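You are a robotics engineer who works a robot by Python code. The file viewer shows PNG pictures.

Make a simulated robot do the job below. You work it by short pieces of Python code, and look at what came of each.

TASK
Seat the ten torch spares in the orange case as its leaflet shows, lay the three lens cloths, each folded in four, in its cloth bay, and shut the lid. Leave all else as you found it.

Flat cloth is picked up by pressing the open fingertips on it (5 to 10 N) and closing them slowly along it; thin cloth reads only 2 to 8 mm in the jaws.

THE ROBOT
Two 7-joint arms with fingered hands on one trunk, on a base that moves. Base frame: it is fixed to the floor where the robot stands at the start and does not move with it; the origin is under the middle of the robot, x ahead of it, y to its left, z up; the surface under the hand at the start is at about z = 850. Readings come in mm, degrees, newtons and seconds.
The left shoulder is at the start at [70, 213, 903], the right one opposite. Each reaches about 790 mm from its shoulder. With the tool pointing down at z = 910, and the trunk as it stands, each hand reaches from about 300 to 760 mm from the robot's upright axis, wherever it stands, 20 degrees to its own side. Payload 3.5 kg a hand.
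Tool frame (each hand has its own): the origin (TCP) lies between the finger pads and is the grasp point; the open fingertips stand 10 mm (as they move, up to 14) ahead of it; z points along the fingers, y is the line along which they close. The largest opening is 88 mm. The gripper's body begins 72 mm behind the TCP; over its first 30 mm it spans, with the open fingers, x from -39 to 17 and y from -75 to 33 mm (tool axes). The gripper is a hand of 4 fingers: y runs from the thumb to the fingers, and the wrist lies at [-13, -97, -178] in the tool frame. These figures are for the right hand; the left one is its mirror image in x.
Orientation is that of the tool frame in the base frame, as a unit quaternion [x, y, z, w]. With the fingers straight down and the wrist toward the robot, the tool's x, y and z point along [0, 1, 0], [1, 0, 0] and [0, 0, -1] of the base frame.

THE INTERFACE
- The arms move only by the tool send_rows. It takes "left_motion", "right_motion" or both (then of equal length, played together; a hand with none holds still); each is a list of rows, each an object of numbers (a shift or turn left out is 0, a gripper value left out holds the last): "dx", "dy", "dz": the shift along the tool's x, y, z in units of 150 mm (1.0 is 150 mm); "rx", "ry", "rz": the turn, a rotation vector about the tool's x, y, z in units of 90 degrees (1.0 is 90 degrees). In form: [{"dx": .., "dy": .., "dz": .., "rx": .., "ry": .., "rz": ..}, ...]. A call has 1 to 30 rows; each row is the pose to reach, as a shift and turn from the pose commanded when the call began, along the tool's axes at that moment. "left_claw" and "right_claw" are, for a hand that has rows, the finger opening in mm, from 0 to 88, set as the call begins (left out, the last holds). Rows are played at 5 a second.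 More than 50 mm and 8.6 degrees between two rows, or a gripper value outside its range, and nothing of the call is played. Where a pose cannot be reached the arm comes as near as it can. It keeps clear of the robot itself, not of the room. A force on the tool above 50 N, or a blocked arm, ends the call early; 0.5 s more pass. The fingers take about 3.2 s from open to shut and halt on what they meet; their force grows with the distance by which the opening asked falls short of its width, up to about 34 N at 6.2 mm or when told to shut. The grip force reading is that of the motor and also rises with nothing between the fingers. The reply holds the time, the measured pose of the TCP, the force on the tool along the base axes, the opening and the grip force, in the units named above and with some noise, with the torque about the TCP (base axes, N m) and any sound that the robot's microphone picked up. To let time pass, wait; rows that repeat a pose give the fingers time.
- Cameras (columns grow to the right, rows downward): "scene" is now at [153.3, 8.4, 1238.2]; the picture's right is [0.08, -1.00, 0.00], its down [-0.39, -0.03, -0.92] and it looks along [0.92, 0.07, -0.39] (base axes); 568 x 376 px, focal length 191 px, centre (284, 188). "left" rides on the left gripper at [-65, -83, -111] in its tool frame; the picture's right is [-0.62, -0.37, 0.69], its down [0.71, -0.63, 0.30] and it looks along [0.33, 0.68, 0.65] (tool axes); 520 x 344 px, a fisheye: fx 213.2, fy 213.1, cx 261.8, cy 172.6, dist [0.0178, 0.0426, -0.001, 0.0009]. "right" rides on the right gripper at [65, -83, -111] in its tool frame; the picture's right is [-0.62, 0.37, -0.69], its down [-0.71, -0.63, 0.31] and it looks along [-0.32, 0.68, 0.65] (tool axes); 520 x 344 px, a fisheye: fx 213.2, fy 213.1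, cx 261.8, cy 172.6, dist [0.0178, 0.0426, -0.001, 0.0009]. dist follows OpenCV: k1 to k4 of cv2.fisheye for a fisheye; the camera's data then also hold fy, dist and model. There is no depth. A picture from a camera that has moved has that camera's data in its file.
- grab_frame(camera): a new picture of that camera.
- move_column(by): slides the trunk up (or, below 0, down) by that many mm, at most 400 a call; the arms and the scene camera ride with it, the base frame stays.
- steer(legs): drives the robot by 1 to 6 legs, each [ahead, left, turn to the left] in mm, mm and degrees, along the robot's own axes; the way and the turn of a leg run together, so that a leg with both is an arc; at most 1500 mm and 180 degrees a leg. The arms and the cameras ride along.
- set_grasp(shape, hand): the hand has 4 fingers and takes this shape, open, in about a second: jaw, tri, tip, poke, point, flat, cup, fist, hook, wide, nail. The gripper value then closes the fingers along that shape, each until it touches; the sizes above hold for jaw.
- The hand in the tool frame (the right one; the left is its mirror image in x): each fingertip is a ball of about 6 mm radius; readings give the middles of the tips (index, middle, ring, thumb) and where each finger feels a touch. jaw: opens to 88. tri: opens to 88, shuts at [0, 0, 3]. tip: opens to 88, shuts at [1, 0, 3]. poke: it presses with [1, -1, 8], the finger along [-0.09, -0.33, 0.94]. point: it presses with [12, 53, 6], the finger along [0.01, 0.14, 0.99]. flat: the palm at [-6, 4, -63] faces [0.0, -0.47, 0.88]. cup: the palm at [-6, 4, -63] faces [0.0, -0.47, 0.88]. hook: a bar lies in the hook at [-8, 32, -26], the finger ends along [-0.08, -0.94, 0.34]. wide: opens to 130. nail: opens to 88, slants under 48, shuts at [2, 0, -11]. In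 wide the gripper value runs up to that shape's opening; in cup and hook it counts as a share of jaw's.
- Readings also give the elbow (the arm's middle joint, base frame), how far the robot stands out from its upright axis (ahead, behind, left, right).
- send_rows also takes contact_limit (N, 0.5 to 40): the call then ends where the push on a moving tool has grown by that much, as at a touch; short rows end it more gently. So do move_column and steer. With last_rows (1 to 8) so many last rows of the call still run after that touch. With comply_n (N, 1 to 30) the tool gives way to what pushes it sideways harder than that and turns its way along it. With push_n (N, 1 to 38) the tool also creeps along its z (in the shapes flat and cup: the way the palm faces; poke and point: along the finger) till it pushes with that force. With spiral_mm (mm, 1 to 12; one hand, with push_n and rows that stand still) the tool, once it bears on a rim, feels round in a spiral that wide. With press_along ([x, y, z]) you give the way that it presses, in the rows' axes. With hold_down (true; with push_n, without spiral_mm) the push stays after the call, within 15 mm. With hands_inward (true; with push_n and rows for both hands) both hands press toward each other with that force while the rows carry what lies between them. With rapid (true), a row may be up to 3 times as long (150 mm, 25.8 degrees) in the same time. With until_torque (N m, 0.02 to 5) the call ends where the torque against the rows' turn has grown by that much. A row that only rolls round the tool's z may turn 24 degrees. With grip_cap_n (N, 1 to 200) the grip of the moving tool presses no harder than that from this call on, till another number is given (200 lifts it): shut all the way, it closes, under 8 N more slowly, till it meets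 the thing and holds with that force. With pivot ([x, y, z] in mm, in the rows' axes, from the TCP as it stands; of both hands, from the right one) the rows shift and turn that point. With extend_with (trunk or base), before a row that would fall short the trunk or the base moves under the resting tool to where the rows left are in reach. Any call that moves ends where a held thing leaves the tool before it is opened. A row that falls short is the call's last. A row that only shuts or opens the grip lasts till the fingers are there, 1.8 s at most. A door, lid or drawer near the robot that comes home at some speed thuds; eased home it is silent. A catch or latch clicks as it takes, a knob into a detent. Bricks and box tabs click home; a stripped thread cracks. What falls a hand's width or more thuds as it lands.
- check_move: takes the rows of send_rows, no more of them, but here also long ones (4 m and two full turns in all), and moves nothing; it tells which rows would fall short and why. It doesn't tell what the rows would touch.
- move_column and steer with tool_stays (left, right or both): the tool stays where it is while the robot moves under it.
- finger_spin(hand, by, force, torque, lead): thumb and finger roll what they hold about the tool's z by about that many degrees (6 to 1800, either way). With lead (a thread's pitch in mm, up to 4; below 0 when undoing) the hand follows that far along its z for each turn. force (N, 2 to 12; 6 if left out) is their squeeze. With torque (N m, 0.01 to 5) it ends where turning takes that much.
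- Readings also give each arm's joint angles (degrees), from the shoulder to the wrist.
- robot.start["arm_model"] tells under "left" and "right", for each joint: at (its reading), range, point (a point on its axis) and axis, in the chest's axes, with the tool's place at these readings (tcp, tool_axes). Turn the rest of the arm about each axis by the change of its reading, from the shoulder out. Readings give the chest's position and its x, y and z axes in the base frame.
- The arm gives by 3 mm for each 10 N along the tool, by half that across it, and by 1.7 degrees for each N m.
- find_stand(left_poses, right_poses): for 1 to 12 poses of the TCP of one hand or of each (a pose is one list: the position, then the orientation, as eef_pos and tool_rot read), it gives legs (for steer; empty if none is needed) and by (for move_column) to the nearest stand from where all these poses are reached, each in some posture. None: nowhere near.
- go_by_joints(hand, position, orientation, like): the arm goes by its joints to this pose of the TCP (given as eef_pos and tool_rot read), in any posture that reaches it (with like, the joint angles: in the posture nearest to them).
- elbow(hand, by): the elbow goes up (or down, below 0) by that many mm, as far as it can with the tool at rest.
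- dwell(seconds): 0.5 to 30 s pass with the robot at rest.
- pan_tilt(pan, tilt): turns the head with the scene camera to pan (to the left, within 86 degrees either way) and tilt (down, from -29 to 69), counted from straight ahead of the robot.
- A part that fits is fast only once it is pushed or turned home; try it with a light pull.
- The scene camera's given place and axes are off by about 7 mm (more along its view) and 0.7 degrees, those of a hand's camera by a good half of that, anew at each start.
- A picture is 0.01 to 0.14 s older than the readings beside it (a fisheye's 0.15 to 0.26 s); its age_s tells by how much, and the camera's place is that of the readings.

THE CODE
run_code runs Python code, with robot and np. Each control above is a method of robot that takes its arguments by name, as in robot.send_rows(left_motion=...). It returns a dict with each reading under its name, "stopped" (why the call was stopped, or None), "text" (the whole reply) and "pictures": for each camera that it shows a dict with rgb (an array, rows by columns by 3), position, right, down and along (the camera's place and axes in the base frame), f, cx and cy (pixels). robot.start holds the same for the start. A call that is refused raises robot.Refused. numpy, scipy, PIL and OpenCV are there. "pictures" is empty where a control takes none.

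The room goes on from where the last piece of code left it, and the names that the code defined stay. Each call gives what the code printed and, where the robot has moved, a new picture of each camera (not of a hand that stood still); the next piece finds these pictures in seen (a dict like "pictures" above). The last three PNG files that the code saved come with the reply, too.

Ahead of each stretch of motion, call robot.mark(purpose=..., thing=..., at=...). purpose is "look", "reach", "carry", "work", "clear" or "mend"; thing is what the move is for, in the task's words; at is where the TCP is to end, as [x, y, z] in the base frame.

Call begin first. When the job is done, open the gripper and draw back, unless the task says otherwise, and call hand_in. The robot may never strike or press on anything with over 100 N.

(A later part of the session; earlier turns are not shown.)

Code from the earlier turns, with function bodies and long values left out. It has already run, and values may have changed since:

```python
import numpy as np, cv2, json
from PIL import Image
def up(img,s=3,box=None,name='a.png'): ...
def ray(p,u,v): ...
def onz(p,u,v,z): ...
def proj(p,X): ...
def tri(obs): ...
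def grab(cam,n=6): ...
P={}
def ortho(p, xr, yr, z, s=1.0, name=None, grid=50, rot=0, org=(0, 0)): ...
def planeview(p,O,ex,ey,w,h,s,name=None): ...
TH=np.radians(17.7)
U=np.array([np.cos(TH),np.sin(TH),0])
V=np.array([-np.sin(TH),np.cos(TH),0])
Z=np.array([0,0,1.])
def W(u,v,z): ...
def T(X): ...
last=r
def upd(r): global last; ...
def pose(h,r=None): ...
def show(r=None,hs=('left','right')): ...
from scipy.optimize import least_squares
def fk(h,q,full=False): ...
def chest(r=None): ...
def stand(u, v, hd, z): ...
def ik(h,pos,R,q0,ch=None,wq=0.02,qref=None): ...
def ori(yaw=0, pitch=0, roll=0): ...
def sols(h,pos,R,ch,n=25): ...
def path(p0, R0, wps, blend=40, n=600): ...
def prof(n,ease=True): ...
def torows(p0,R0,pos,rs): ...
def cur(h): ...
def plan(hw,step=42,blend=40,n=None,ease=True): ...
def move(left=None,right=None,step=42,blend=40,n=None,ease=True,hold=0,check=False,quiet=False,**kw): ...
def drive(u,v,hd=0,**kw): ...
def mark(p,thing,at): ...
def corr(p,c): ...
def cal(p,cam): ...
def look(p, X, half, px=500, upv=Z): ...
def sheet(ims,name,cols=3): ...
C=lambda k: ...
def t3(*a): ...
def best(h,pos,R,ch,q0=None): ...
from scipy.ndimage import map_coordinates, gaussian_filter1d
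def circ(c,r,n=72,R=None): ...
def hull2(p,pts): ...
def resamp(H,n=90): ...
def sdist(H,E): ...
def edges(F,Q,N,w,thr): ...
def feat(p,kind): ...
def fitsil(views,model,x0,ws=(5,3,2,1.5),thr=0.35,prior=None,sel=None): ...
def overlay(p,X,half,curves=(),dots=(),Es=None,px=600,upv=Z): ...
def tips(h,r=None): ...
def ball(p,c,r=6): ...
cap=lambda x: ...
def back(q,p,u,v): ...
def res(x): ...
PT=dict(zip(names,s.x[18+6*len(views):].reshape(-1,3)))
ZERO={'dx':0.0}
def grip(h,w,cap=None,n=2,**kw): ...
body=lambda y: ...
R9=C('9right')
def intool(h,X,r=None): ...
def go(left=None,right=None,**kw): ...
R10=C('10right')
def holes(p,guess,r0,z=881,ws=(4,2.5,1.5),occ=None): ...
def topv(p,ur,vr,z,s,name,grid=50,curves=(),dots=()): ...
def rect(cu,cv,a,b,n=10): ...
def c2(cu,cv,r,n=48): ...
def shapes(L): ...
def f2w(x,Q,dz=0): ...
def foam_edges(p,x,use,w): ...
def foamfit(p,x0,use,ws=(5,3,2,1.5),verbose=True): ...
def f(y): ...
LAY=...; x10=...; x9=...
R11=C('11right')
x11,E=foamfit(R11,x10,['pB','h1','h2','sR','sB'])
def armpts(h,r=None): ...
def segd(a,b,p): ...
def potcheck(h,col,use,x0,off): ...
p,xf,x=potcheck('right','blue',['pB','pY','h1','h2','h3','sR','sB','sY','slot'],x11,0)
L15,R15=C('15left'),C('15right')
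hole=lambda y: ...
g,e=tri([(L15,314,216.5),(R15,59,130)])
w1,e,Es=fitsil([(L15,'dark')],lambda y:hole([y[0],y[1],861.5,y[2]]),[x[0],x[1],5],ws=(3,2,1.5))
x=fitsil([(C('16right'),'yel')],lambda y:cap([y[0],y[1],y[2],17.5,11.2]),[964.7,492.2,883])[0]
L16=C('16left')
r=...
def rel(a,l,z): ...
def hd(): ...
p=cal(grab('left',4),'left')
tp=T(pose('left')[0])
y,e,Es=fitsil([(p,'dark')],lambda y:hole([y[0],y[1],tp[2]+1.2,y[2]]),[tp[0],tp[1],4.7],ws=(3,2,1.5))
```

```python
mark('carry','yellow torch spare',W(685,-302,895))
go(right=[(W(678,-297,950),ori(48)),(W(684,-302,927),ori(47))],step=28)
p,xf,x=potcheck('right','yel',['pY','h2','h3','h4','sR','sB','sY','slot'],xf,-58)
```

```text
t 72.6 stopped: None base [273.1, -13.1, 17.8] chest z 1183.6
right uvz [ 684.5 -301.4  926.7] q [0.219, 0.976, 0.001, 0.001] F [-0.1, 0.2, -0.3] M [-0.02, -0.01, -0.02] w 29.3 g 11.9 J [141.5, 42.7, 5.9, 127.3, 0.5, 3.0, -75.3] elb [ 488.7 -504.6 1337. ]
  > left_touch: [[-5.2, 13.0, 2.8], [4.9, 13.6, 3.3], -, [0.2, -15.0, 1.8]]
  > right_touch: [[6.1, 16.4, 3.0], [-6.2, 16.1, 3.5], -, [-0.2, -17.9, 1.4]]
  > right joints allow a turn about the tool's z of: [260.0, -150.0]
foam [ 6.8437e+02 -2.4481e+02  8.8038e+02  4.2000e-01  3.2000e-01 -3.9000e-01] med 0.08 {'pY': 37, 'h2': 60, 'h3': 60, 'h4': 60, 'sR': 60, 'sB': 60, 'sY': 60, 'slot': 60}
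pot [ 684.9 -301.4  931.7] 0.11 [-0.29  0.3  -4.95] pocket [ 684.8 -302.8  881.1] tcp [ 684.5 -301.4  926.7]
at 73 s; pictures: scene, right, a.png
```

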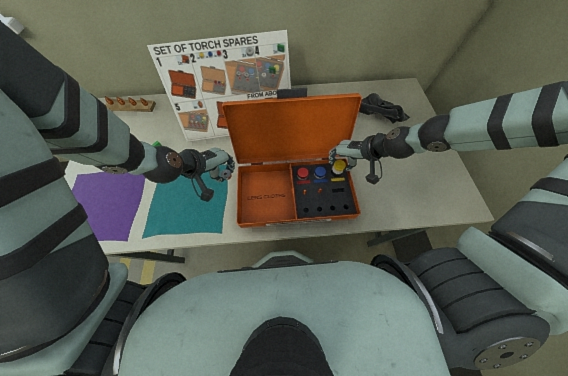

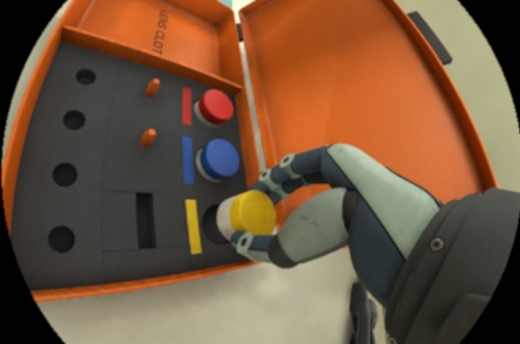

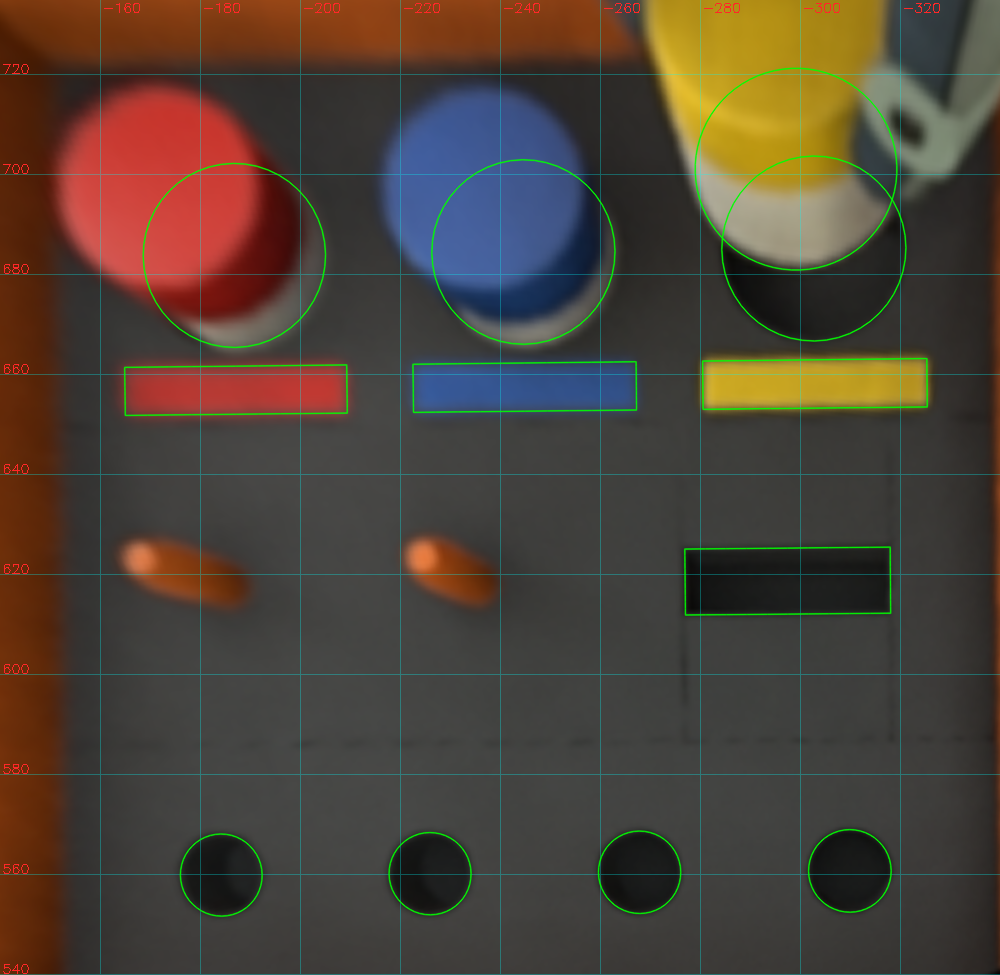

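```python
pY_,xY_=p,xf
go(right=[(W(684.5,-302.8,914),ori(47)),(W(684.5,-302.8,890),ori(47))],step=5,blend=3,contact_limit=7)
def peg(xx,y):  # y: fu,fv,r,h_cyl,r_top,h_top
    return np.vstack([f2w(xx,c2(y[0],y[1],y[2]),0),f2w(xx,c2(y[0],y[1],y[2]),y[3]),f2w(xx,c2(y[0],y[1],y[4]),y[5])])
VW=[(R9,x9),(R10,x10),(R11,x11),(pY_,xY_)]
PEG={}
ims=[]
for nm,v0 in(('g1',59.5),('g2',9.5)):
    y=np.array([-66,v0,4.5,15,2.5,21.])
    for w in (3,2,1.5,1.5):
        Es=[edges(p_['rgb'][...,0].astype(float),*resamp(hull2(p_,peg(xx,y)),60),w,0.2) for p_,xx in VW]
        s_=least_squares(lambda t:np.concatenate([sdist(hull2(p_,peg(xx,t)),E) for (p_,xx),E in zip(VW,Es)]),y,loss='cauchy',f_scale=0.3); y=s_.x
    print(nm,y.round(2),np.median(abs(s_.fun)).round(2)); PEG[nm]=y
    for (p_,xx) in VW[::3]:
        k=peg(xx,y); ims.append(overlay(p_,k.mean(0),18,[k[:48],k[48:96],k[96:]],px=400))
sheet(ims,'a.png',4)
```

```text
t 75.2 stopped: stopped in row 9 (right hand): the force on the tool changed by as much as was asked; the commanded pose now lies on the row's line, as far along as the tool got base [273.1, -13.1, 17.8] chest z 1183.4
right uvz [ 685.1 -302.4  894.3] q [0.219, 0.976, 0.003, 0.003] F [-0.1, 0.4, 1.2] M [0.0, 0.01, -0.01] w 29.5 g 12.3 J [133.8, 43.0, 6.7, 124.8, -2.9, 6.1, -78.9] elb [ 507.5 -505.2 1314. ]
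  > left_touch: [[-5.3, 12.6, 3.3], [5.0, 12.8, 3.3], -, [-0.5, -14.9, 2.5]]
  > right_touch: [[6.8, 16.1, 3.6], [-6.7, 15.8, 3.3], -, [-0.4, -18.1, 1.2]]
  > right joints allow a turn about the tool's z of: [270.0, -150.0]
  > stopped in row 9 (right hand): the force on the tool changed by as much as was asked; the commanded pose now lies on the row's line, as far along as the tool got
g1 [-65.89  60.36   4.67  13.6    2.64  19.17] 0.11
g2 [-65.98  10.07   4.6   14.32   2.45  19.44] 0.11
at 75 s; pictures: scene, right, a.png
```

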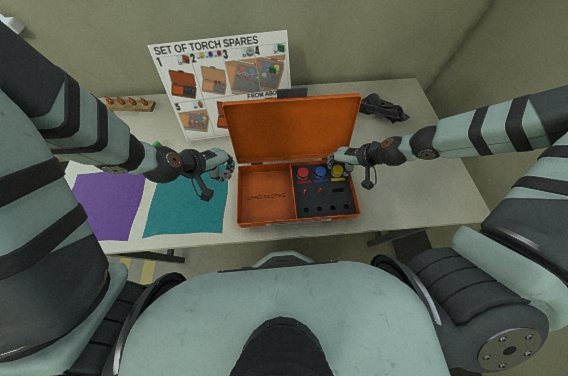

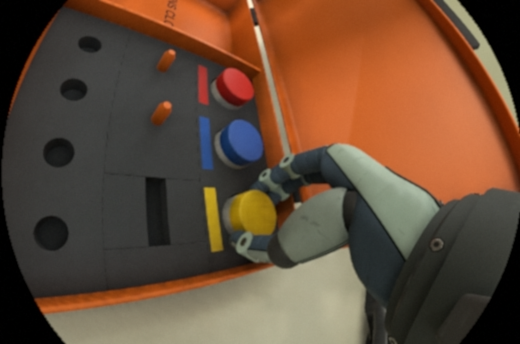

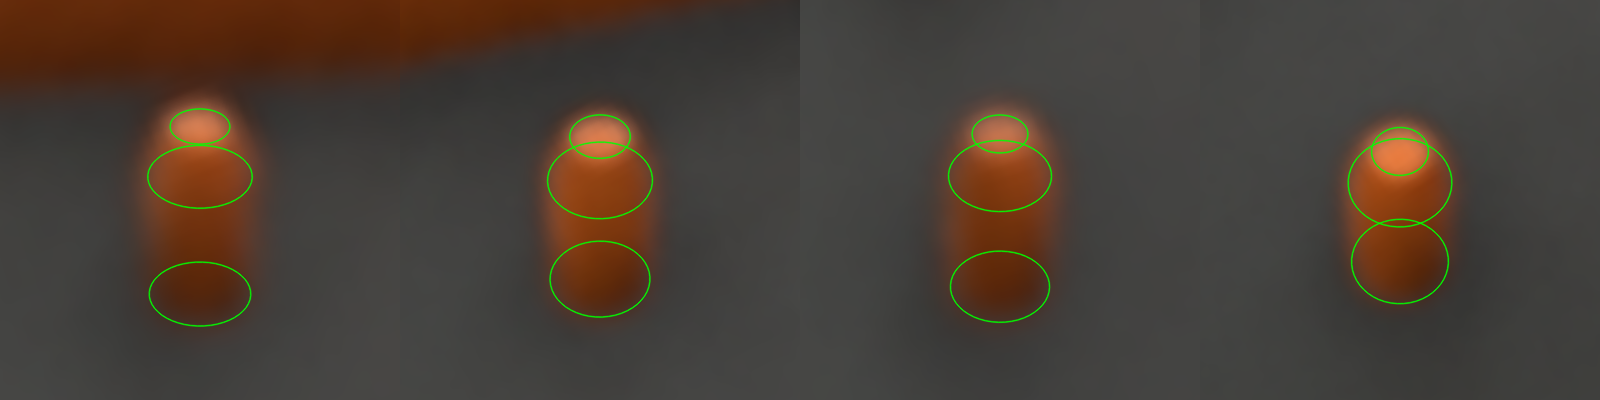

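```python
mark('work','yellow torch spare',W(684.8,-302.6,893))
r=upd(robot.send_rows(right_motion=[dict(ZERO)]*3,push_n=10)); show(r,('right',))
mark('clear','yellow torch spare',W(665,-350,965))
r=upd(robot.send_rows(right_motion=[{'dz':-3/150},{'dz':-4/150},{'dz':-5/150}],right_claw=40))
mark('carry','washer',W(618.5,-184.5,890))
go(right=[(W(684.5,-302.5,935),ori(47)),(W(675,-350,965),ori(45))],left=[(W(630,-110,955),ori(-40)),(W(618,-183,925),ori(-40))],blend=25)
def washcheck(h,x0,use,pg):
    p=cal(grab(h,5),h); xx,E=foamfit(p,x0,use); tp=T(pose(h)[0])
    y,e,Es=fitsil([(p,'dark')],lambda y:hole([y[0],y[1],tp[2]+1.2,y[2]]),[tp[0]+.5,tp[1],4.7],ws=(3,2,1.5))
    print('hole',y.round(1),e,intool(h,W(y[0],y[1],tp[2]+1.2)),'peg',T(f2w(xx,PEG[pg][:2])[0]),'tcp',tp)
    k=peg(xx,PEG['g1']);k2=peg(xx,PEG['g2'])
    topv(p,(540,735),(-340,-140),xx[2],5,'a.png',grid=20,curves=[f2w(xx,s) for s in shapes(LAY).values()]+[circ(W(y[0],y[1],tp[2]+1.2),15),circ(W(y[0],y[1],tp[2]+1.2),y[2]),circ(W(y[0],y[1],tp[2]-8.8),15),k[:48],k[96:],k2[:48],k2[96:]])
    return p,xx,y
p,xl,y=washcheck('left',xf,['h1','h2','h3','h4','sB','sY','slot'],'g1')
```

```text
t 76.0 stopped: None base [273.1, -13.1, 17.8] chest z 1183.8
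right uvz [ 685.1 -302.   893.1] q [0.219, 0.976, -0.001, 0.002] F [0.2, -0.5, 8.9] M [-0.02, 0.01, -0.03] w 29.8 g 12.3 J [133.4, 42.4, 7.0, 124.5, -2.7, 6.0, -78.4] elb [ 509.3 -502.7 1314.1]
  > left_touch: [[-5.3, 13.2, 2.9], [4.8, 13.4, 2.4], -, [-0.4, -14.8, 1.6]]
  > right_touch: [[6.7, 15.5, 2.3], [-5.9, 16.4, 3.3], -, [0.4, -17.8, 2.3]]
  > right joints allow a turn about the tool's z of: [270.0, -150.0]
t 80.4 stopped: None base [273.1, -13.1, 17.8] chest z 1183.0
left uvz [ 617.9 -183.9  924.8] q [0.83, 0.558, -0.001, -0.001] F [-0.2, -0.6, -0.6] M [0.05, -0.04, 0.02] w 22.1 g 12.0 J [127.6, -10.2, 53.9, 123.0, 33.5, 25.2, -4.1] elb [ 564.3   44.7 1344. ]
right uvz [ 675.2 -350.2  965. ] q [0.236, 0.972, 0.006, -0.001] F [-0.1, -0.1, -0.1] M [0.03, -0.02, -0.01] w 40.1 g 0.0 J [157.6, 46.9, -5.6, 128.0, 3.1, -6.6, -77.3] elb [ 433.  -524.5 1357.1]
  > left_touch: [[-7.0, 13.2, 3.4], [6.2, 11.6, 3.4], -, [0.2, -15.0, 2.0]]
  > left joints allow a turn about the tool's z of: [130.0, -10.0]
  > right joints allow a turn about the tool's z of: [270.0, -150.0]
foam [ 6.8547e+02 -2.4398e+02  8.8503e+02  7.6000e-01  3.2200e+00  2.7900e+00] med 0.56 {'h1': 37, 'h2': 37, 'h3': 43, 'h4': 31, 'sB': 19, 'sY': 13, 'slot': 49}
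hole [ 619.1 -183.9    4.7] 0.08 [ 0.73  0.95 -1.2 ] peg [ 618.8 -184.5  887.6] tcp [ 617.9 -183.9  924.8]
at 80 s; pictures: scene, right, left, a.png
```

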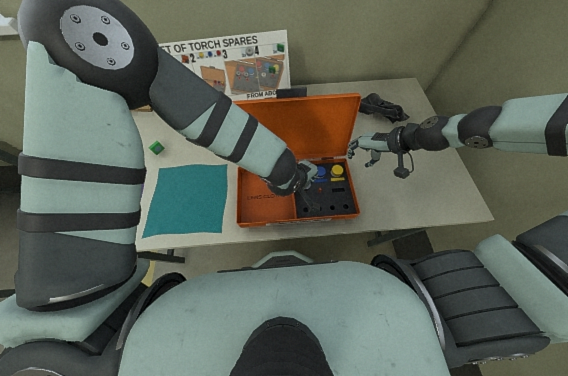

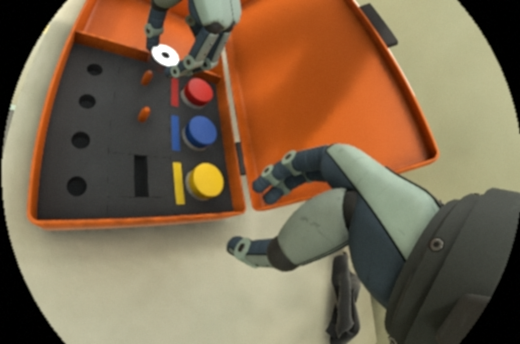

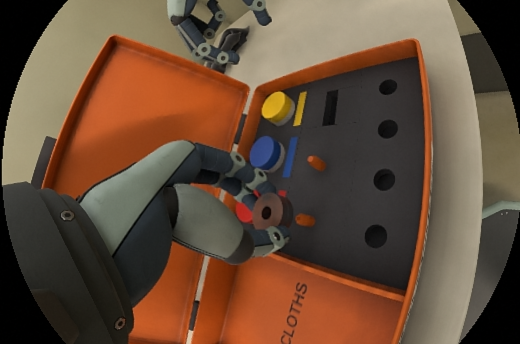

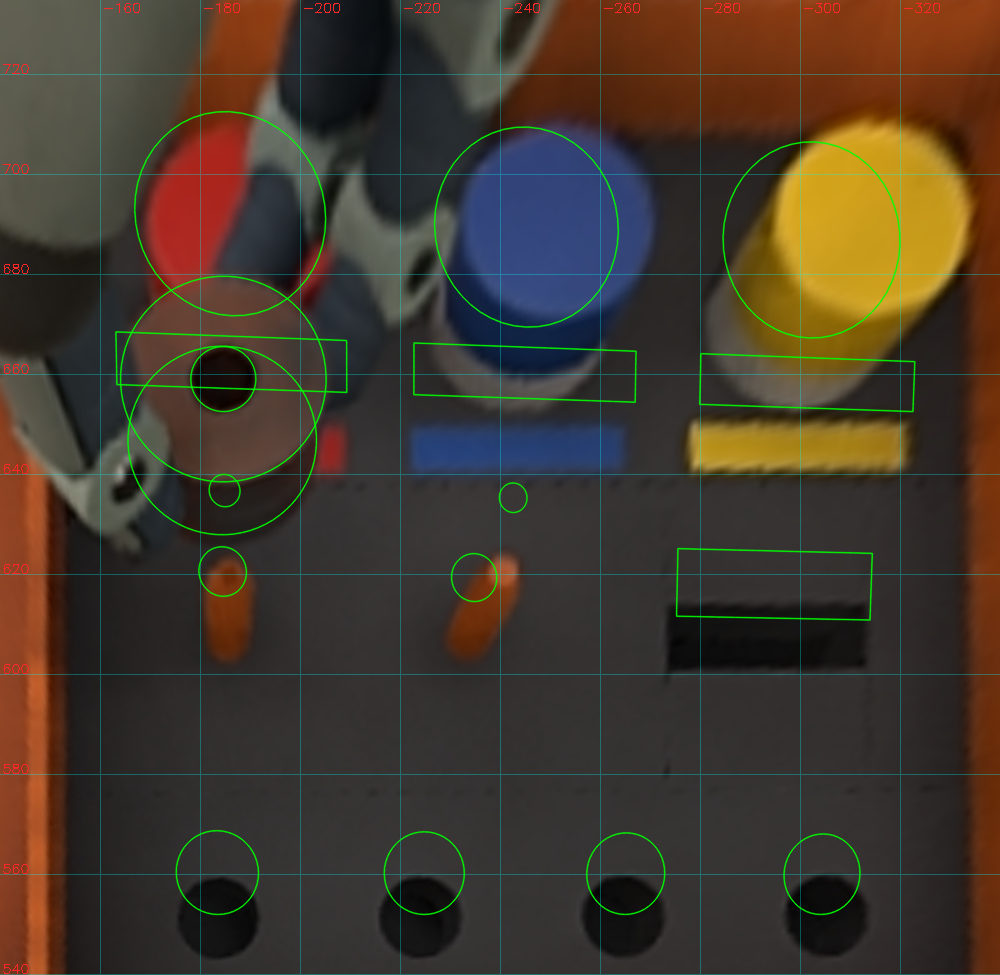

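```python
foamfit0=foamfit
def foamfit(p,x0,use,ws=(4,2.5,1.5),verbose=True):
    Y=np.minimum(p['rgb'].astype(float)@[.3,.59,.11],80); S=shapes(LAY); I=[];O=[]
    for n in use:
        if n[0]=='h' or n=='slot':
            Q=S[n][::3]; c=Q.mean(0); d=Q-c; L=np.linalg.norm(d,axis=1)[:,None]; I.append(c+d*(1-2/L));O.append(c+d*(1+2.5/L))
    best_=(-1e9,None)
    if I:
        I=np.vstack(I);O=np.vstack(O)
        for dz in (-4,0,4):
          for du in np.arange(-14,14.1,1.75):
            for dv in np.arange(-12,12.1,1.75):
                x=np.array([x0[0]+du,x0[1]+dv,x0[2]+dz,x0[3]])
                a=proj(p,f2w(x,I))-.5;b=proj(p,f2w(x,O))-.5
                sc=np.mean(np.clip(map_coordinates(Y,b.T[::-1],order=1,mode='nearest')-map_coordinates(Y,a.T[::-1],order=1,mode='nearest'),-15,15))
                if sc>best_[0]: best_=(sc,x)
        x0=best_[1]
    return foamfit0(p,x0,use,ws,verbose)
p,xl,y=washcheck('left',xf,['h1','h2','h3','h4','sB','sY','slot'],'g1')
pr=cal(grab('right',4),'right'); xr,E=foamfit(pr,xf,['h1','h2','h3','h4','sB','sY','slot'])
yy,e,Es=fitsil([(pr,'dark')],lambda y:hole([y[0],y[1],y[2],4.7]),T(onz(pr,165.5,54.5,922)),ws=(2,1.5),prior=lambda y:[(y[2]-922)*3]);print('from right: hole',yy,e,'peg',T(f2w(xr,PEG['g1'][:2])[0]))
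```

```text
foam [ 6.7704e+02 -2.4538e+02  8.7943e+02  1.6000e-01  1.1000e-01 -1.4000e-01] med 0.18 {'h1': 60, 'h2': 60, 'h3': 58, 'h4': 56, 'sB': 60, 'sY': 60, 'slot': 60}
hole [ 619.2 -183.9    4.7] 0.08 [ 0.72  0.96 -1.2 ] peg [ 611.  -185.2  879.3] tcp [ 617.9 -183.9  924.8]
foam [ 6.8311e+02 -2.4473e+02  8.8081e+02  3.2000e-01  2.5000e-01 -4.8000e-01] med 0.06 {'h1': 60, 'h2': 60, 'h3': 60, 'h4': 60, 'sB': 60, 'sY': 60, 'slot': 60}
from right: hole [ 625.48266487 -175.93768195  921.97579472] 0.28 peg [ 616.9 -184.7  880.3]
at 80 s; pictures: a.png
```

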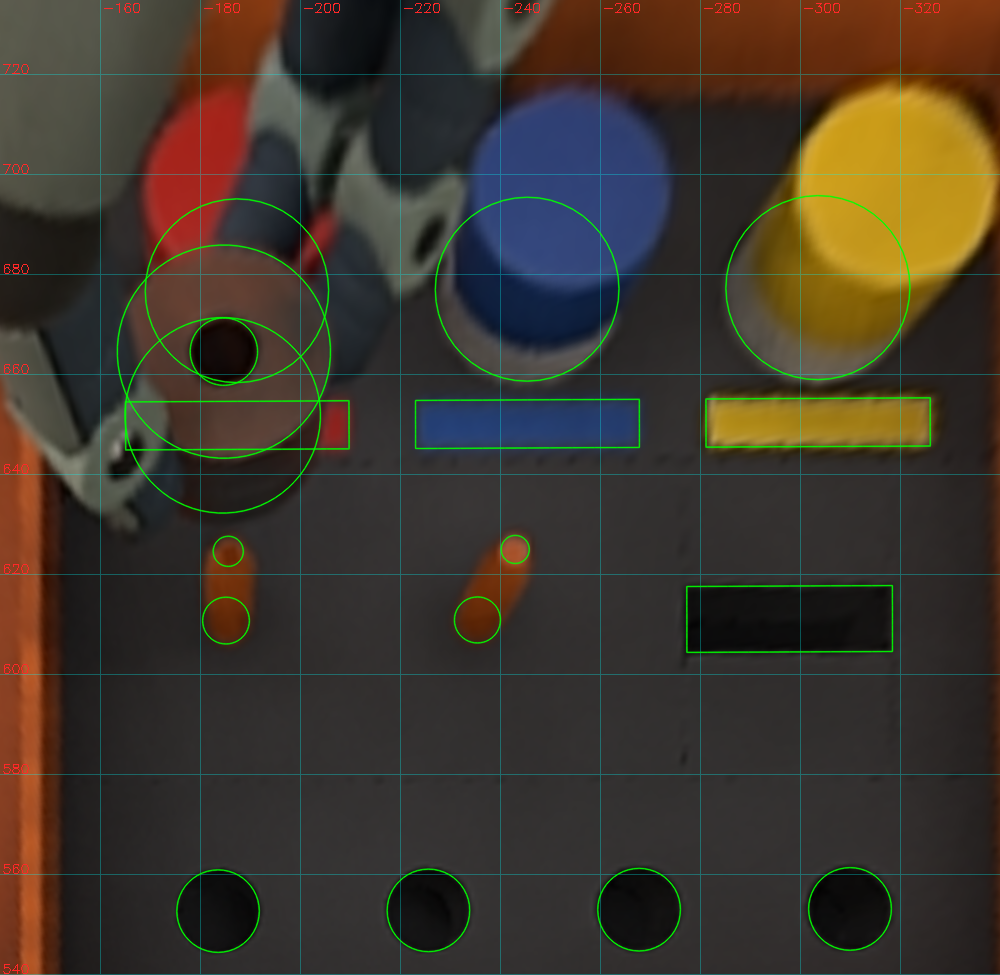

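```python
mark('carry','washer',W(609.8,-185.2,888))
go(left=[(W(609.8,-185.2,916),ori(-40)),(W(609.8,-185.2,884),ori(-40))],step=5,blend=4,contact_limit=5)
```

```text
t 82.3 stopped: stopped in row 7 (left hand): the force on the tool changed by as much as was asked; the commanded pose now lies on the row's line, as far along as the tool got base [273.1, -13.1, 17.8] chest z 1182.9
left uvz [ 610.8 -184.4  906. ] q [0.829, 0.559, 0.001, 0.001] F [0.1, 0.1, -0.6] M [-0.02, 0.02, -0.02] w 22.8 g 12.0 J [125.1, -12.8, 52.4, 123.0, 33.6, 29.1, -2.6] elb [ 568.7   31.7 1331.1]
  > left_touch: [[-6.3, 14.3, 3.4], [5.5, 13.2, 2.9], -, [-0.2, -15.0, 2.4]]
  > left joints allow a turn about the tool's z of: [130.0, -10.0]
  > stopped in row 7 (left hand): the force on the tool changed by as much as was asked; the commanded pose now lies on the row's line, as far along as the tool got
at 82 s; pictures: scene, left
```

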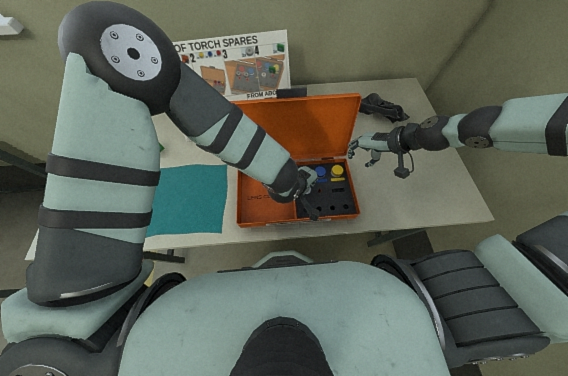

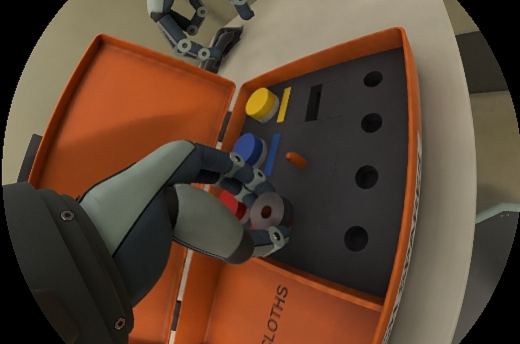

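```python
p,xl,y=washcheck('left',xl,['h1','h2','h3','h4','sB','sY','slot'],'g1')
pr=cal(grab('right',4),'right')
sheet([look(pr,W(617,-184,900),35,700),look(p,W(611,-184,900),35,700)],'b.png',2)
```

```text
foam [ 6.7793e+02 -2.4215e+02  8.7963e+02  2.0000e-01  6.0000e-02 -6.0000e-02] med 0.18 {'h1': 58, 'h2': 60, 'h3': 59, 'h4': 57, 'sB': 58, 'sY': 60, 'slot': 58}
hole [ 612.5 -185.3    5. ] 0.14 [ 0.37  1.81 -1.19] peg [ 611.8 -182.   879.6] tcp [ 610.8 -184.4  906. ]
at 82 s; pictures: a.png, b.png
```

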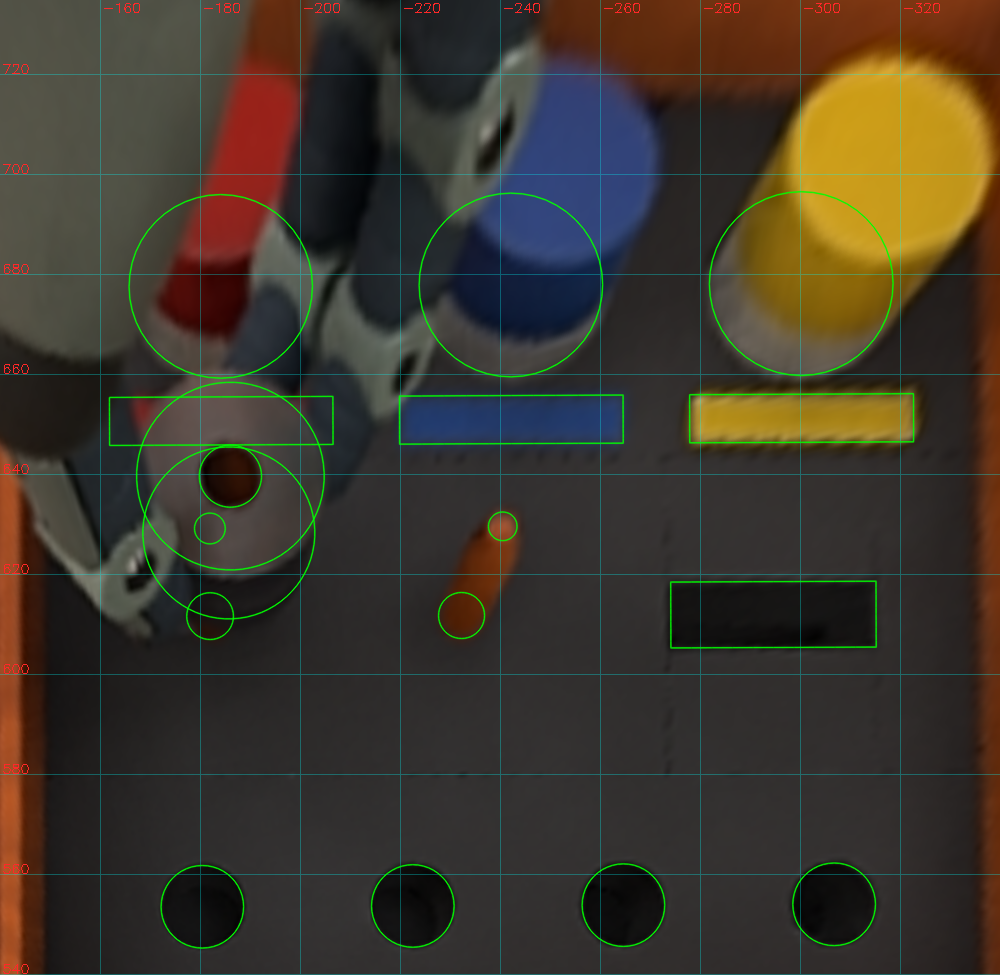

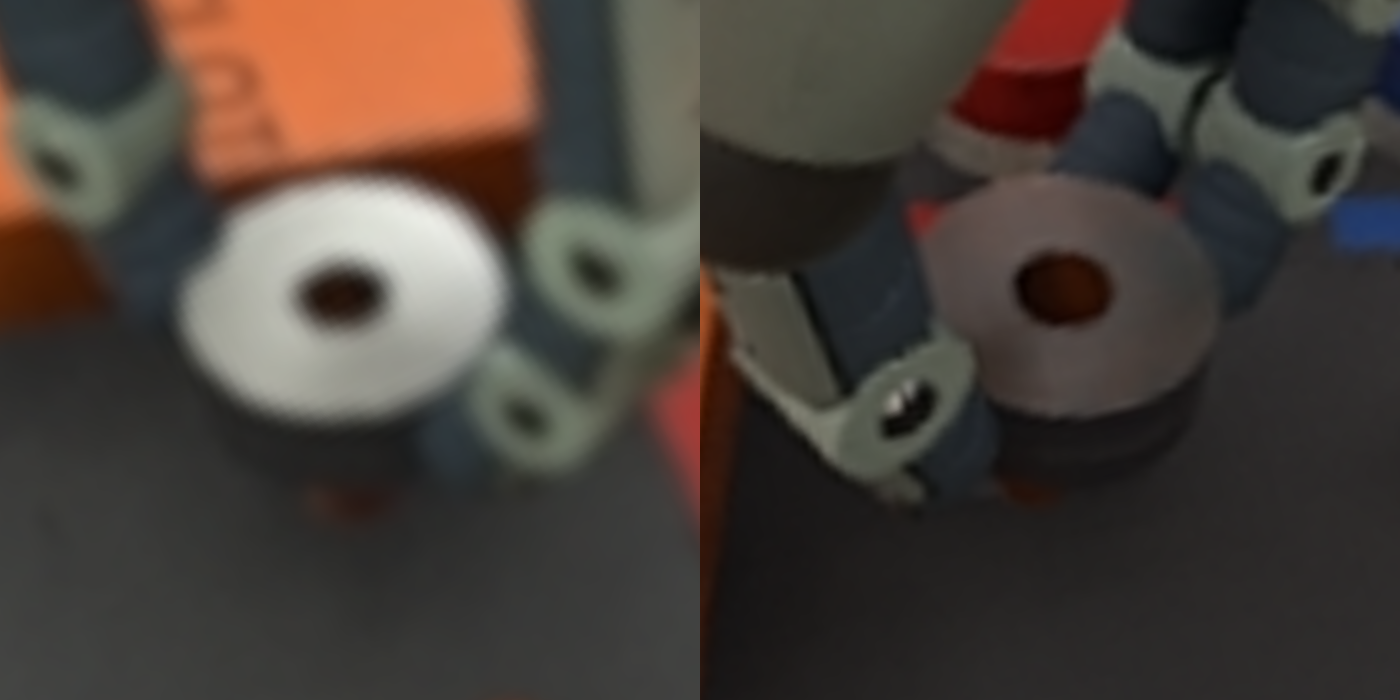

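```python
xr2,E=foamfit(pr,xr,['h1','h2','h3','h4','sB','sY','slot']); print(xr.round(2))
print(last['left_joint angles'])
```

```text
foam [ 6.8351e+02 -2.4469e+02  8.8129e+02  3.5000e-01  2.0000e-01 -4.8000e-01] med 0.06 {'h1': 60, 'h2': 60, 'h3': 60, 'h4': 60, 'sB': 60, 'sY': 60, 'slot': 60}
[ 6.8311e+02 -2.4473e+02  8.8081e+02  3.2000e-01  2.5000e-01 -4.8000e-01]
[125.1, -12.8, 52.4, 123.0, 33.6, 29.1, -2.6]
at 82 s; pictures: none, as the robot has not moved
```

```python
mark('mend','washer',W(610.2,-181.4,906.5))
go(left=[(W(610.2,-181.4,906.8),ori(-40))],n=2,hold=1)
p,xl,y=washcheck('left',xl,['h1','h2','h3','h4','sB','sY','slot'],'g1')
```

```text
t 83.0 stopped: None base [273.1, -13.1, 17.8] chest z 1183.0
left uvz [ 609.1 -181.1  907.6] q [0.832, 0.554, 0.0, 0.001] F [-0.1, 0.0, -0.5] M [0.0, 0.0, -0.01] w 22.8 g 12.0 J [125.4, -12.1, 52.3, 123.9, 33.1, 29.3, -3.4] elb [ 568.9   35.7 1333.1]
  > left_touch: [[-5.2, 14.8, 2.8], [5.6, 13.4, 2.9], -, [0.2, -15.4, 2.3]]
  > left joints allow a turn about the tool's z of: [130.0, -10.0]
foam [ 6.7654e+02 -2.4028e+02  8.8121e+02  1.9000e-01  6.0000e-02  1.0000e-02] med 0.17 {'h1': 58, 'h2': 60, 'h3': 58, 'h4': 56, 'sB': 58, 'sY': 59, 'slot': 60}
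hole [ 610.6 -181.9    5. ] 0.11 [ 0.35  1.69 -1.2 ] peg [ 610.5 -180.1  881.2] tcp [ 609.1 -181.1  907.6]
at 83 s; pictures: scene, a.png
```

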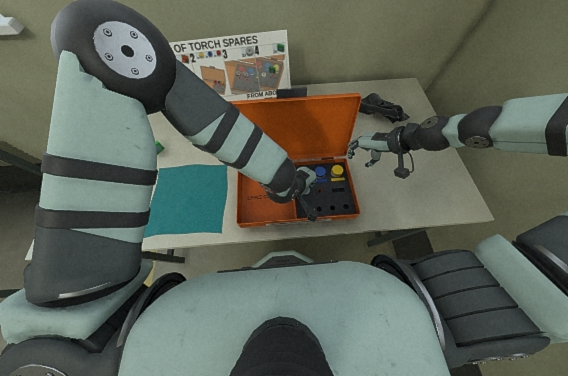

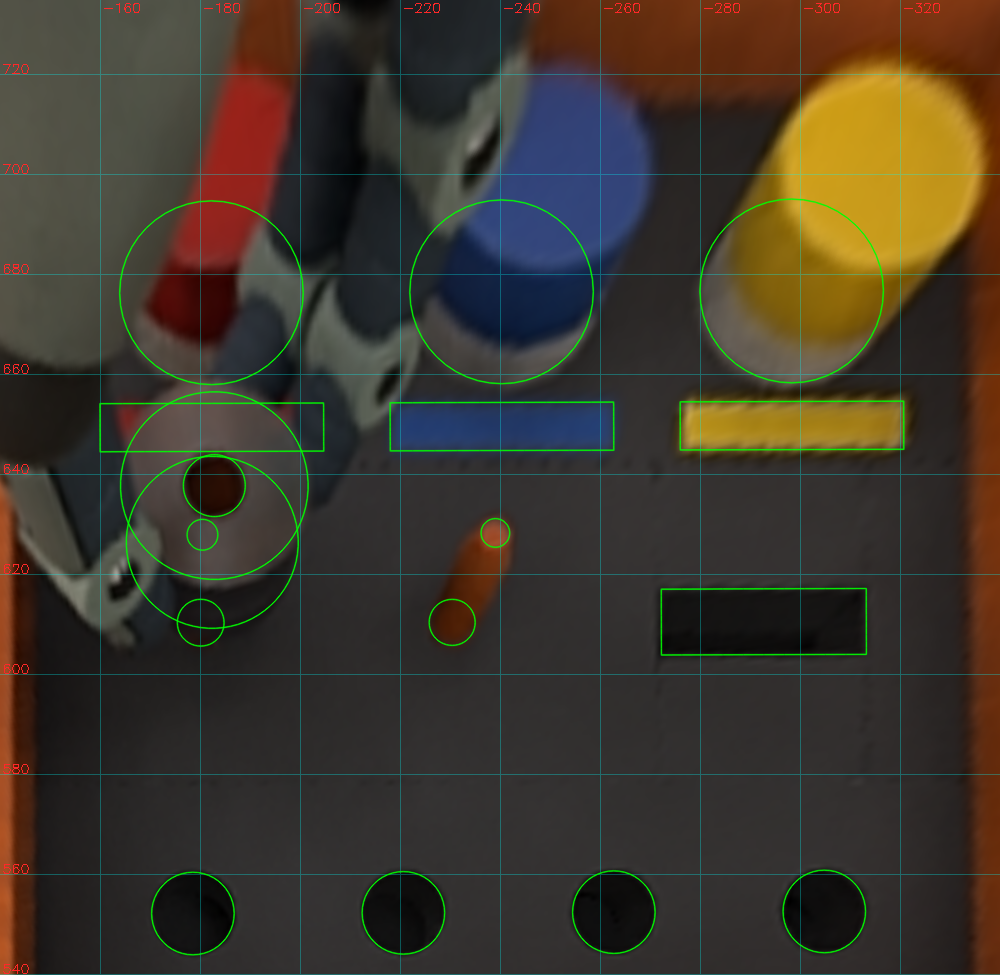

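```python
mark('carry','washer',W(609.1,-179.4,889))
go(left=[(W(609.1,-179.4,906),ori(-40)),(W(609.1,-179.4,885),ori(-40))],step=3,blend=1,ease=False,contact_limit=8)
p,xl,y=washcheck('left',xl,['h1','h2','h3','h4','sB','sY','slot'],'g1')
```

```text
t 85.4 stopped: stopped in row 8 (left hand): the force on the tool changed by as much as was asked; the commanded pose now lies on the row's line, as far along as the tool got base [273.1, -13.0, 17.8] chest z 1183.7
left uvz [ 610.6 -180.7  889.1] q [0.83, 0.558, 0.0, 0.002] F [2.8, -1.5, -0.3] M [-0.02, -0.04, 0.01] w 22.6 g 11.8 J [120.3, -12.0, 51.5, 122.3, 34.7, 32.4, -4.9] elb [ 581.5   36.  1310.8]
  > left_touch: [[-5.8, 15.1, 2.6], [4.8, 13.9, 3.6], -, [-1.3, -13.3, 2.0]]
  > left joints allow a turn about the tool's z of: [130.0, -10.0]
  > stopped in row 8 (left hand): the force on the tool changed by as much as was asked; the commanded pose now lies on the row's line, as far along as the tool got
foam [ 6.7724e+02 -2.4230e+02  8.8059e+02  1.6000e-01  8.0000e-02 -5.0000e-02] med 0.17 {'h1': 57, 'h2': 60, 'h3': 57, 'h4': 60, 'sB': 60, 'sY': 60, 'slot': 52}
hole [ 611.2 -181.1    2.7] 0.17 [ 0.06  0.72 -1.2 ] peg [ 611.2 -182.1  880.5] tcp [ 610.6 -180.7  889.1]
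at 85 s; pictures: scene, left, a.png
```

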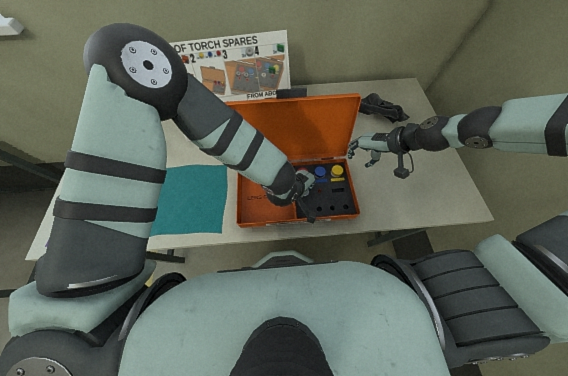

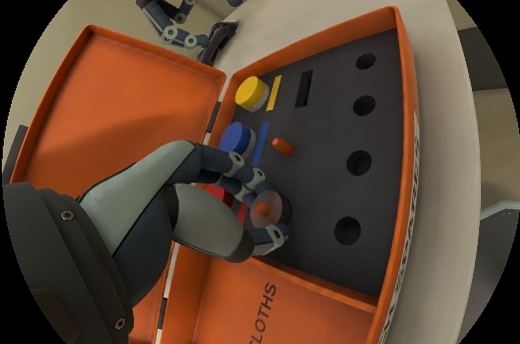

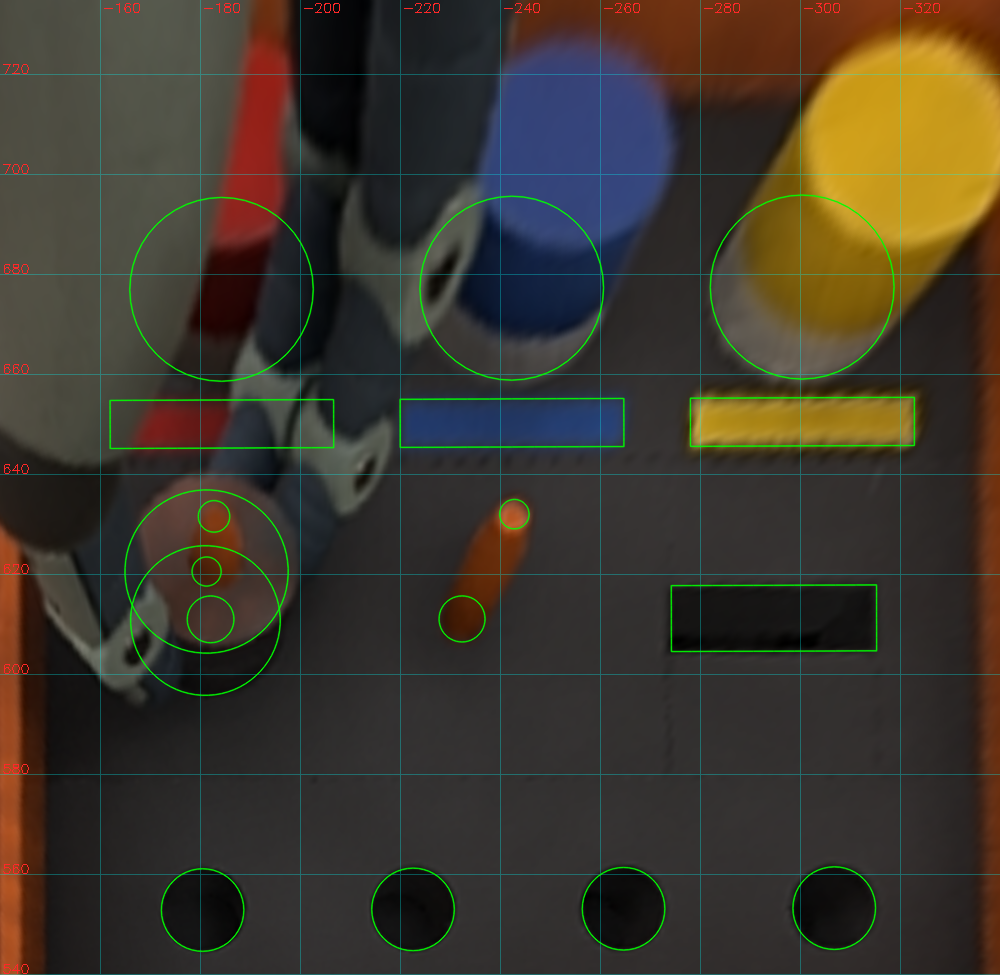

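```python
mark('clear','washer',W(650,-60,965))
r=upd(robot.send_rows(left_motion=[{'dx':-0.3/150,'dy':1.0/150}]*2,left_claw=38))
go(left=[(W(611,-181.5,935),ori(-40)),(W(650,-20,968),ori(-25))],blend=25,left_claw=52)
def box(y):  # u,v,zbottom,yaw(normal heading),w,t,h
    a=np.radians(y[3]); n=np.cos(a)*U+np.sin(a)*V; l=-np.sin(a)*U+np.cos(a)*V; c=W(y[0],y[1],y[2])
    return np.array([c+i*y[4]/2*l+j*y[5]/2*n+k*y[6]*Z for i in(-1,1) for j in(-1,1) for k in(0,1)])
def boxlines(B): return [B[[0,1,3,2]],B[[4,5,7,6]],B[[0,1,5,4]],B[[2,3,7,6]]]
vs=[C('3left'),C('14right'),C('15left'),C('15scene'),C('0left'),C('5left')]
sheet([look(p,PT['green'],45,450) for p in vs],'a.png',3)
pr=cal(grab('right',4),'right'); Image.fromarray(look(pr,W(630,-220,890),90,900)['rgb']).save('b.png')
```

```text
t 88.3 stopped: None base [273.1, -13.1, 17.8] chest z 1183.7
left uvz [650.5 -20.8 968.8] q [0.751, 0.66, -0.001, -0.001] F [-0.1, 0.1, -0.1] M [-0.02, -0.03, -0.02] w 50.6 g 0.1 J [136.4, 20.1, 43.3, 139.7, 35.4, 25.7, -10.5] elb [ 536.9  202.3 1375.1]
  > left joints allow a turn about the tool's z of: [170.0, -80.0]
at 88 s; pictures: scene, left, a.png, b.png
```

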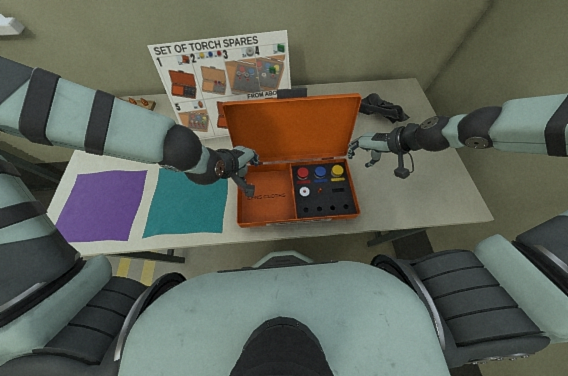

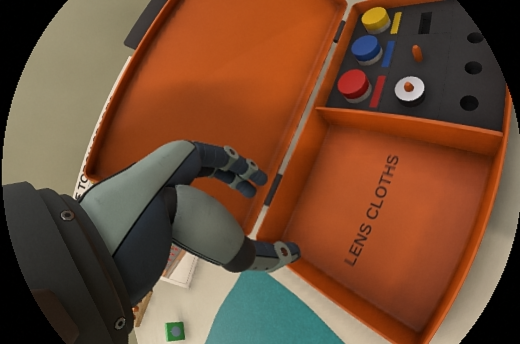

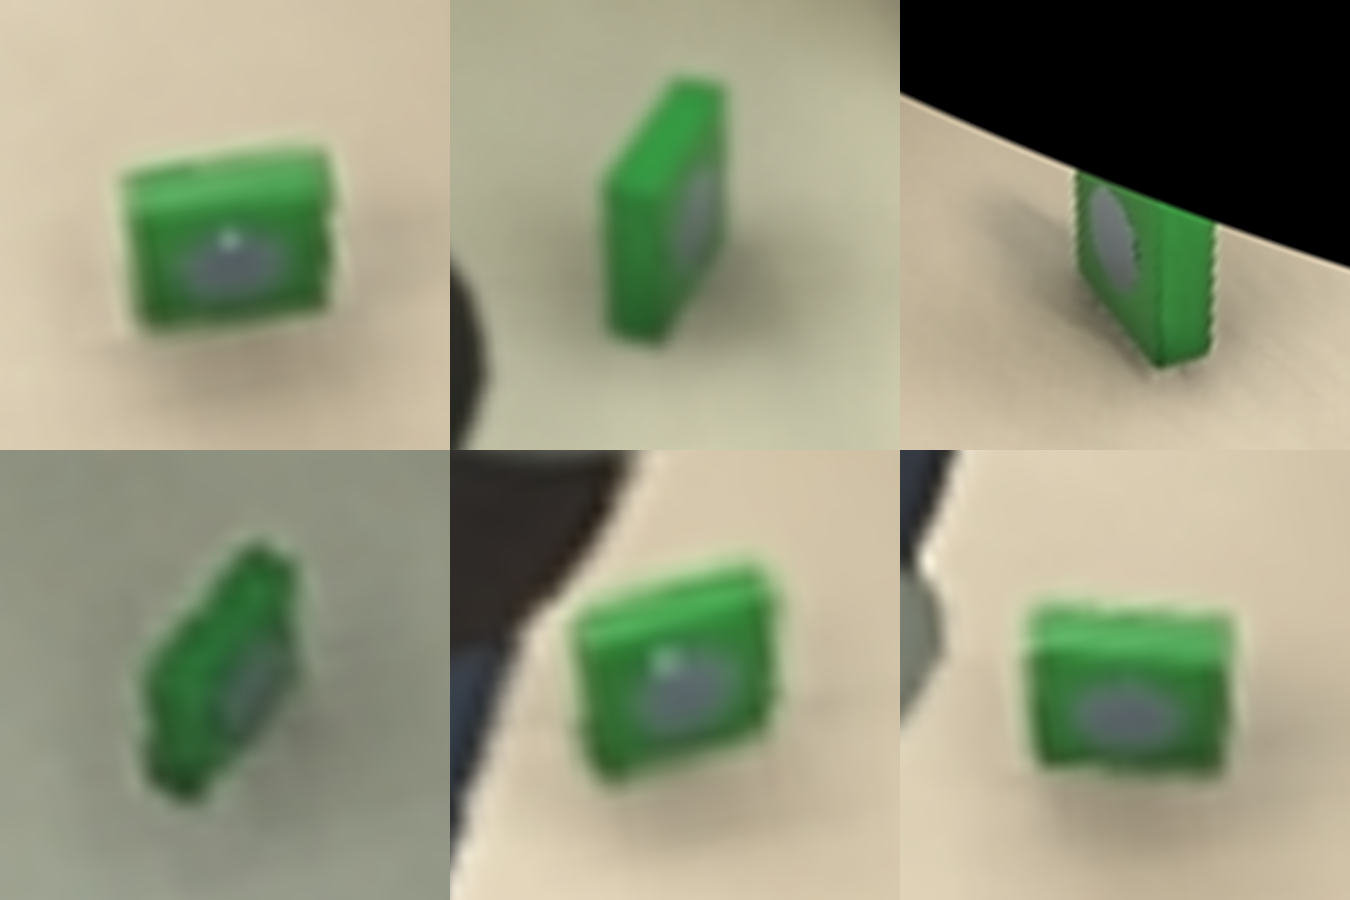

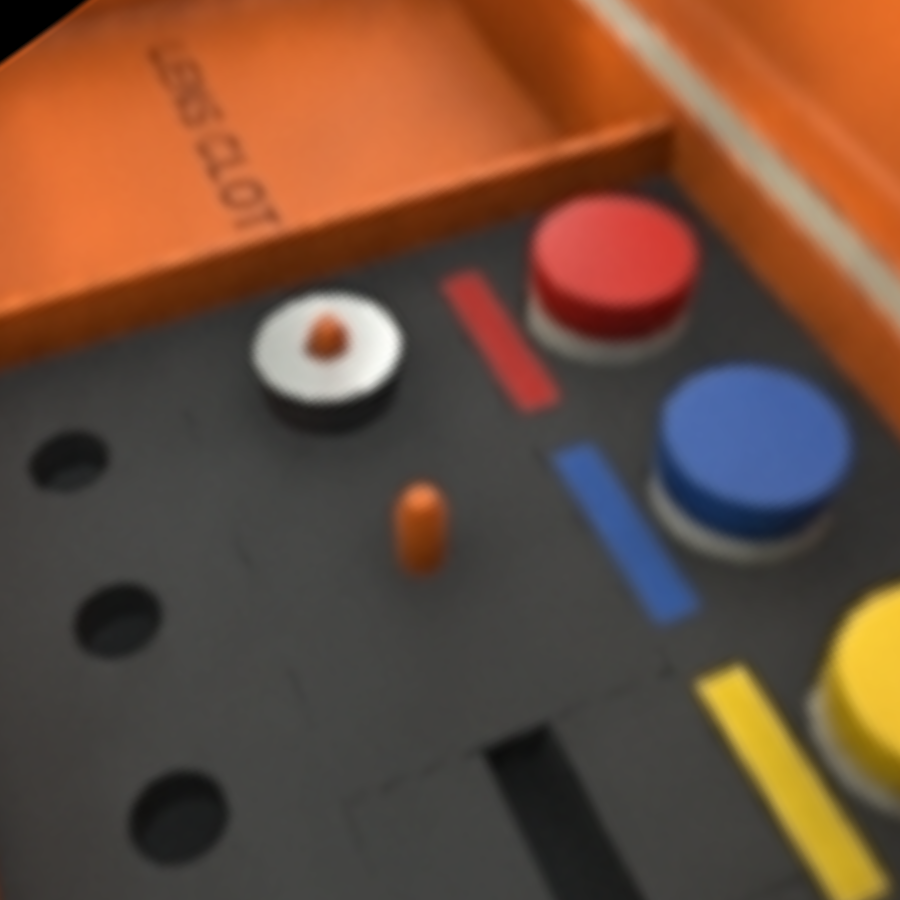

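```python
xr2,E=foamfit(pr,xr,['h1','h2','h3','h4','sB','sY','sR','slot'])
y,e,Es=fitsil([(pr,'bright')],lambda y:f2w(xr2,c2(-66+y[1],60.3+y[2],y[3]),y[0]),[11,0,0,15],ws=(4,2,1.5),prior=lambda y:[y[1]*3,y[2]*3]);print('washer top',y.round(2),e)
for k in ('14right','3left','0left','5left'):
    y,e,Es=fitsil([(C(k),'notR')],lambda y:box([y[0],y[1],851,y[2],y[3],y[4],y[5]]),[841,337,58,40,12,36],prior=lambda y:[(y[3]-40)*.3,(y[4]-12)*.3,(y[5]-36)*.1]);print(k,y.round(1),e)
```

```text
foam [ 6.8330e+02 -2.4543e+02  8.8098e+02  3.3000e-01  2.6000e-01 -5.0000e-01] med 0.05 {'h1': 60, 'h2': 60, 'h3': 60, 'h4': 60, 'sB': 60, 'sY': 60, 'sR': 60, 'slot': 60}
washer top [ 1.211e+01 -3.200e-01  1.000e-02  1.563e+01] 0.07
14right [848.  336.1  50.   38.3  11.2  39.2] 0.05
3left [839.6 334.3  50.9  39.   11.8  39.1] 0.1
0left [843.7 338.   51.3  37.5  12.1  38.1] 0.09
5left [840.6 334.2  51.   39.3  12.4  37.5] 0.09
at 88 s; pictures: none, as the robot has not moved
```

```python
mark('reach','washer and green lens board',W(951,617,860))
drive(266,315,0)
go(right=[(W(760,230,965),ori(50)),(W(840,333,940),ori(51))],left=[(W(850,560,965),ori(0)),(W(948,615,918),ori(8))],right_claw=34)
for c in ('left','right'): P['17'+c]=grab(c,5)
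L17,R17=C('17left'),C('17right')
gb,e,Es=fitsil([(R17,'notR')],lambda y:box([y[0],y[1],851,y[2],y[3],y[4],y[5]]),[845,336,51,39.5,12,39],prior=lambda y:[(y[3]-40)*.3,(y[4]-12)*.3,(y[5]-39)*.1]);print(gb.round(1),e)
sheet([overlay(R17,PT['green'],45,boxlines(box([gb[0],gb[1],851,*gb[2:]])),px=700),look(L17,W(950,616,857),35,700)],'a.png',2)
```

```text
stand [265.1 318.5] 0.0 stopped None
t 94.8 stopped: None base [155.6, 384.1, 17.7] chest z 1183.9
left uvz [947.6 614.8 918.2] q [0.533, 0.846, 0.001, 0.0] F [0.1, -0.2, 0.0] M [0.02, 0.0, 0.01] w 50.6 g 0.0 J [110.2, 24.3, 29.6, 65.0, 25.9, -5.1, -29.0] elb [ 602.5  638.  1254.8]
right uvz [840.  332.6 939.6] q [0.186, 0.982, 0.002, 0.0] F [0.1, -0.3, -0.1] M [0.04, 0.02, 0.0] w 32.4 g 0.1 J [118.9, 3.3, 32.0, 84.6, 4.3, -9.6, -46.2] elb [ 607.1  102.4 1305.1]
  > left joints allow a turn about the tool's z of: [50.0, -50.0]
  > right joints allow a turn about the tool's z of: [80.0, -70.0]
[845.5 336.8  51.   39.4  11.9  38.9] 0.06
at 95 s; pictures: scene, right, left, a.png
```

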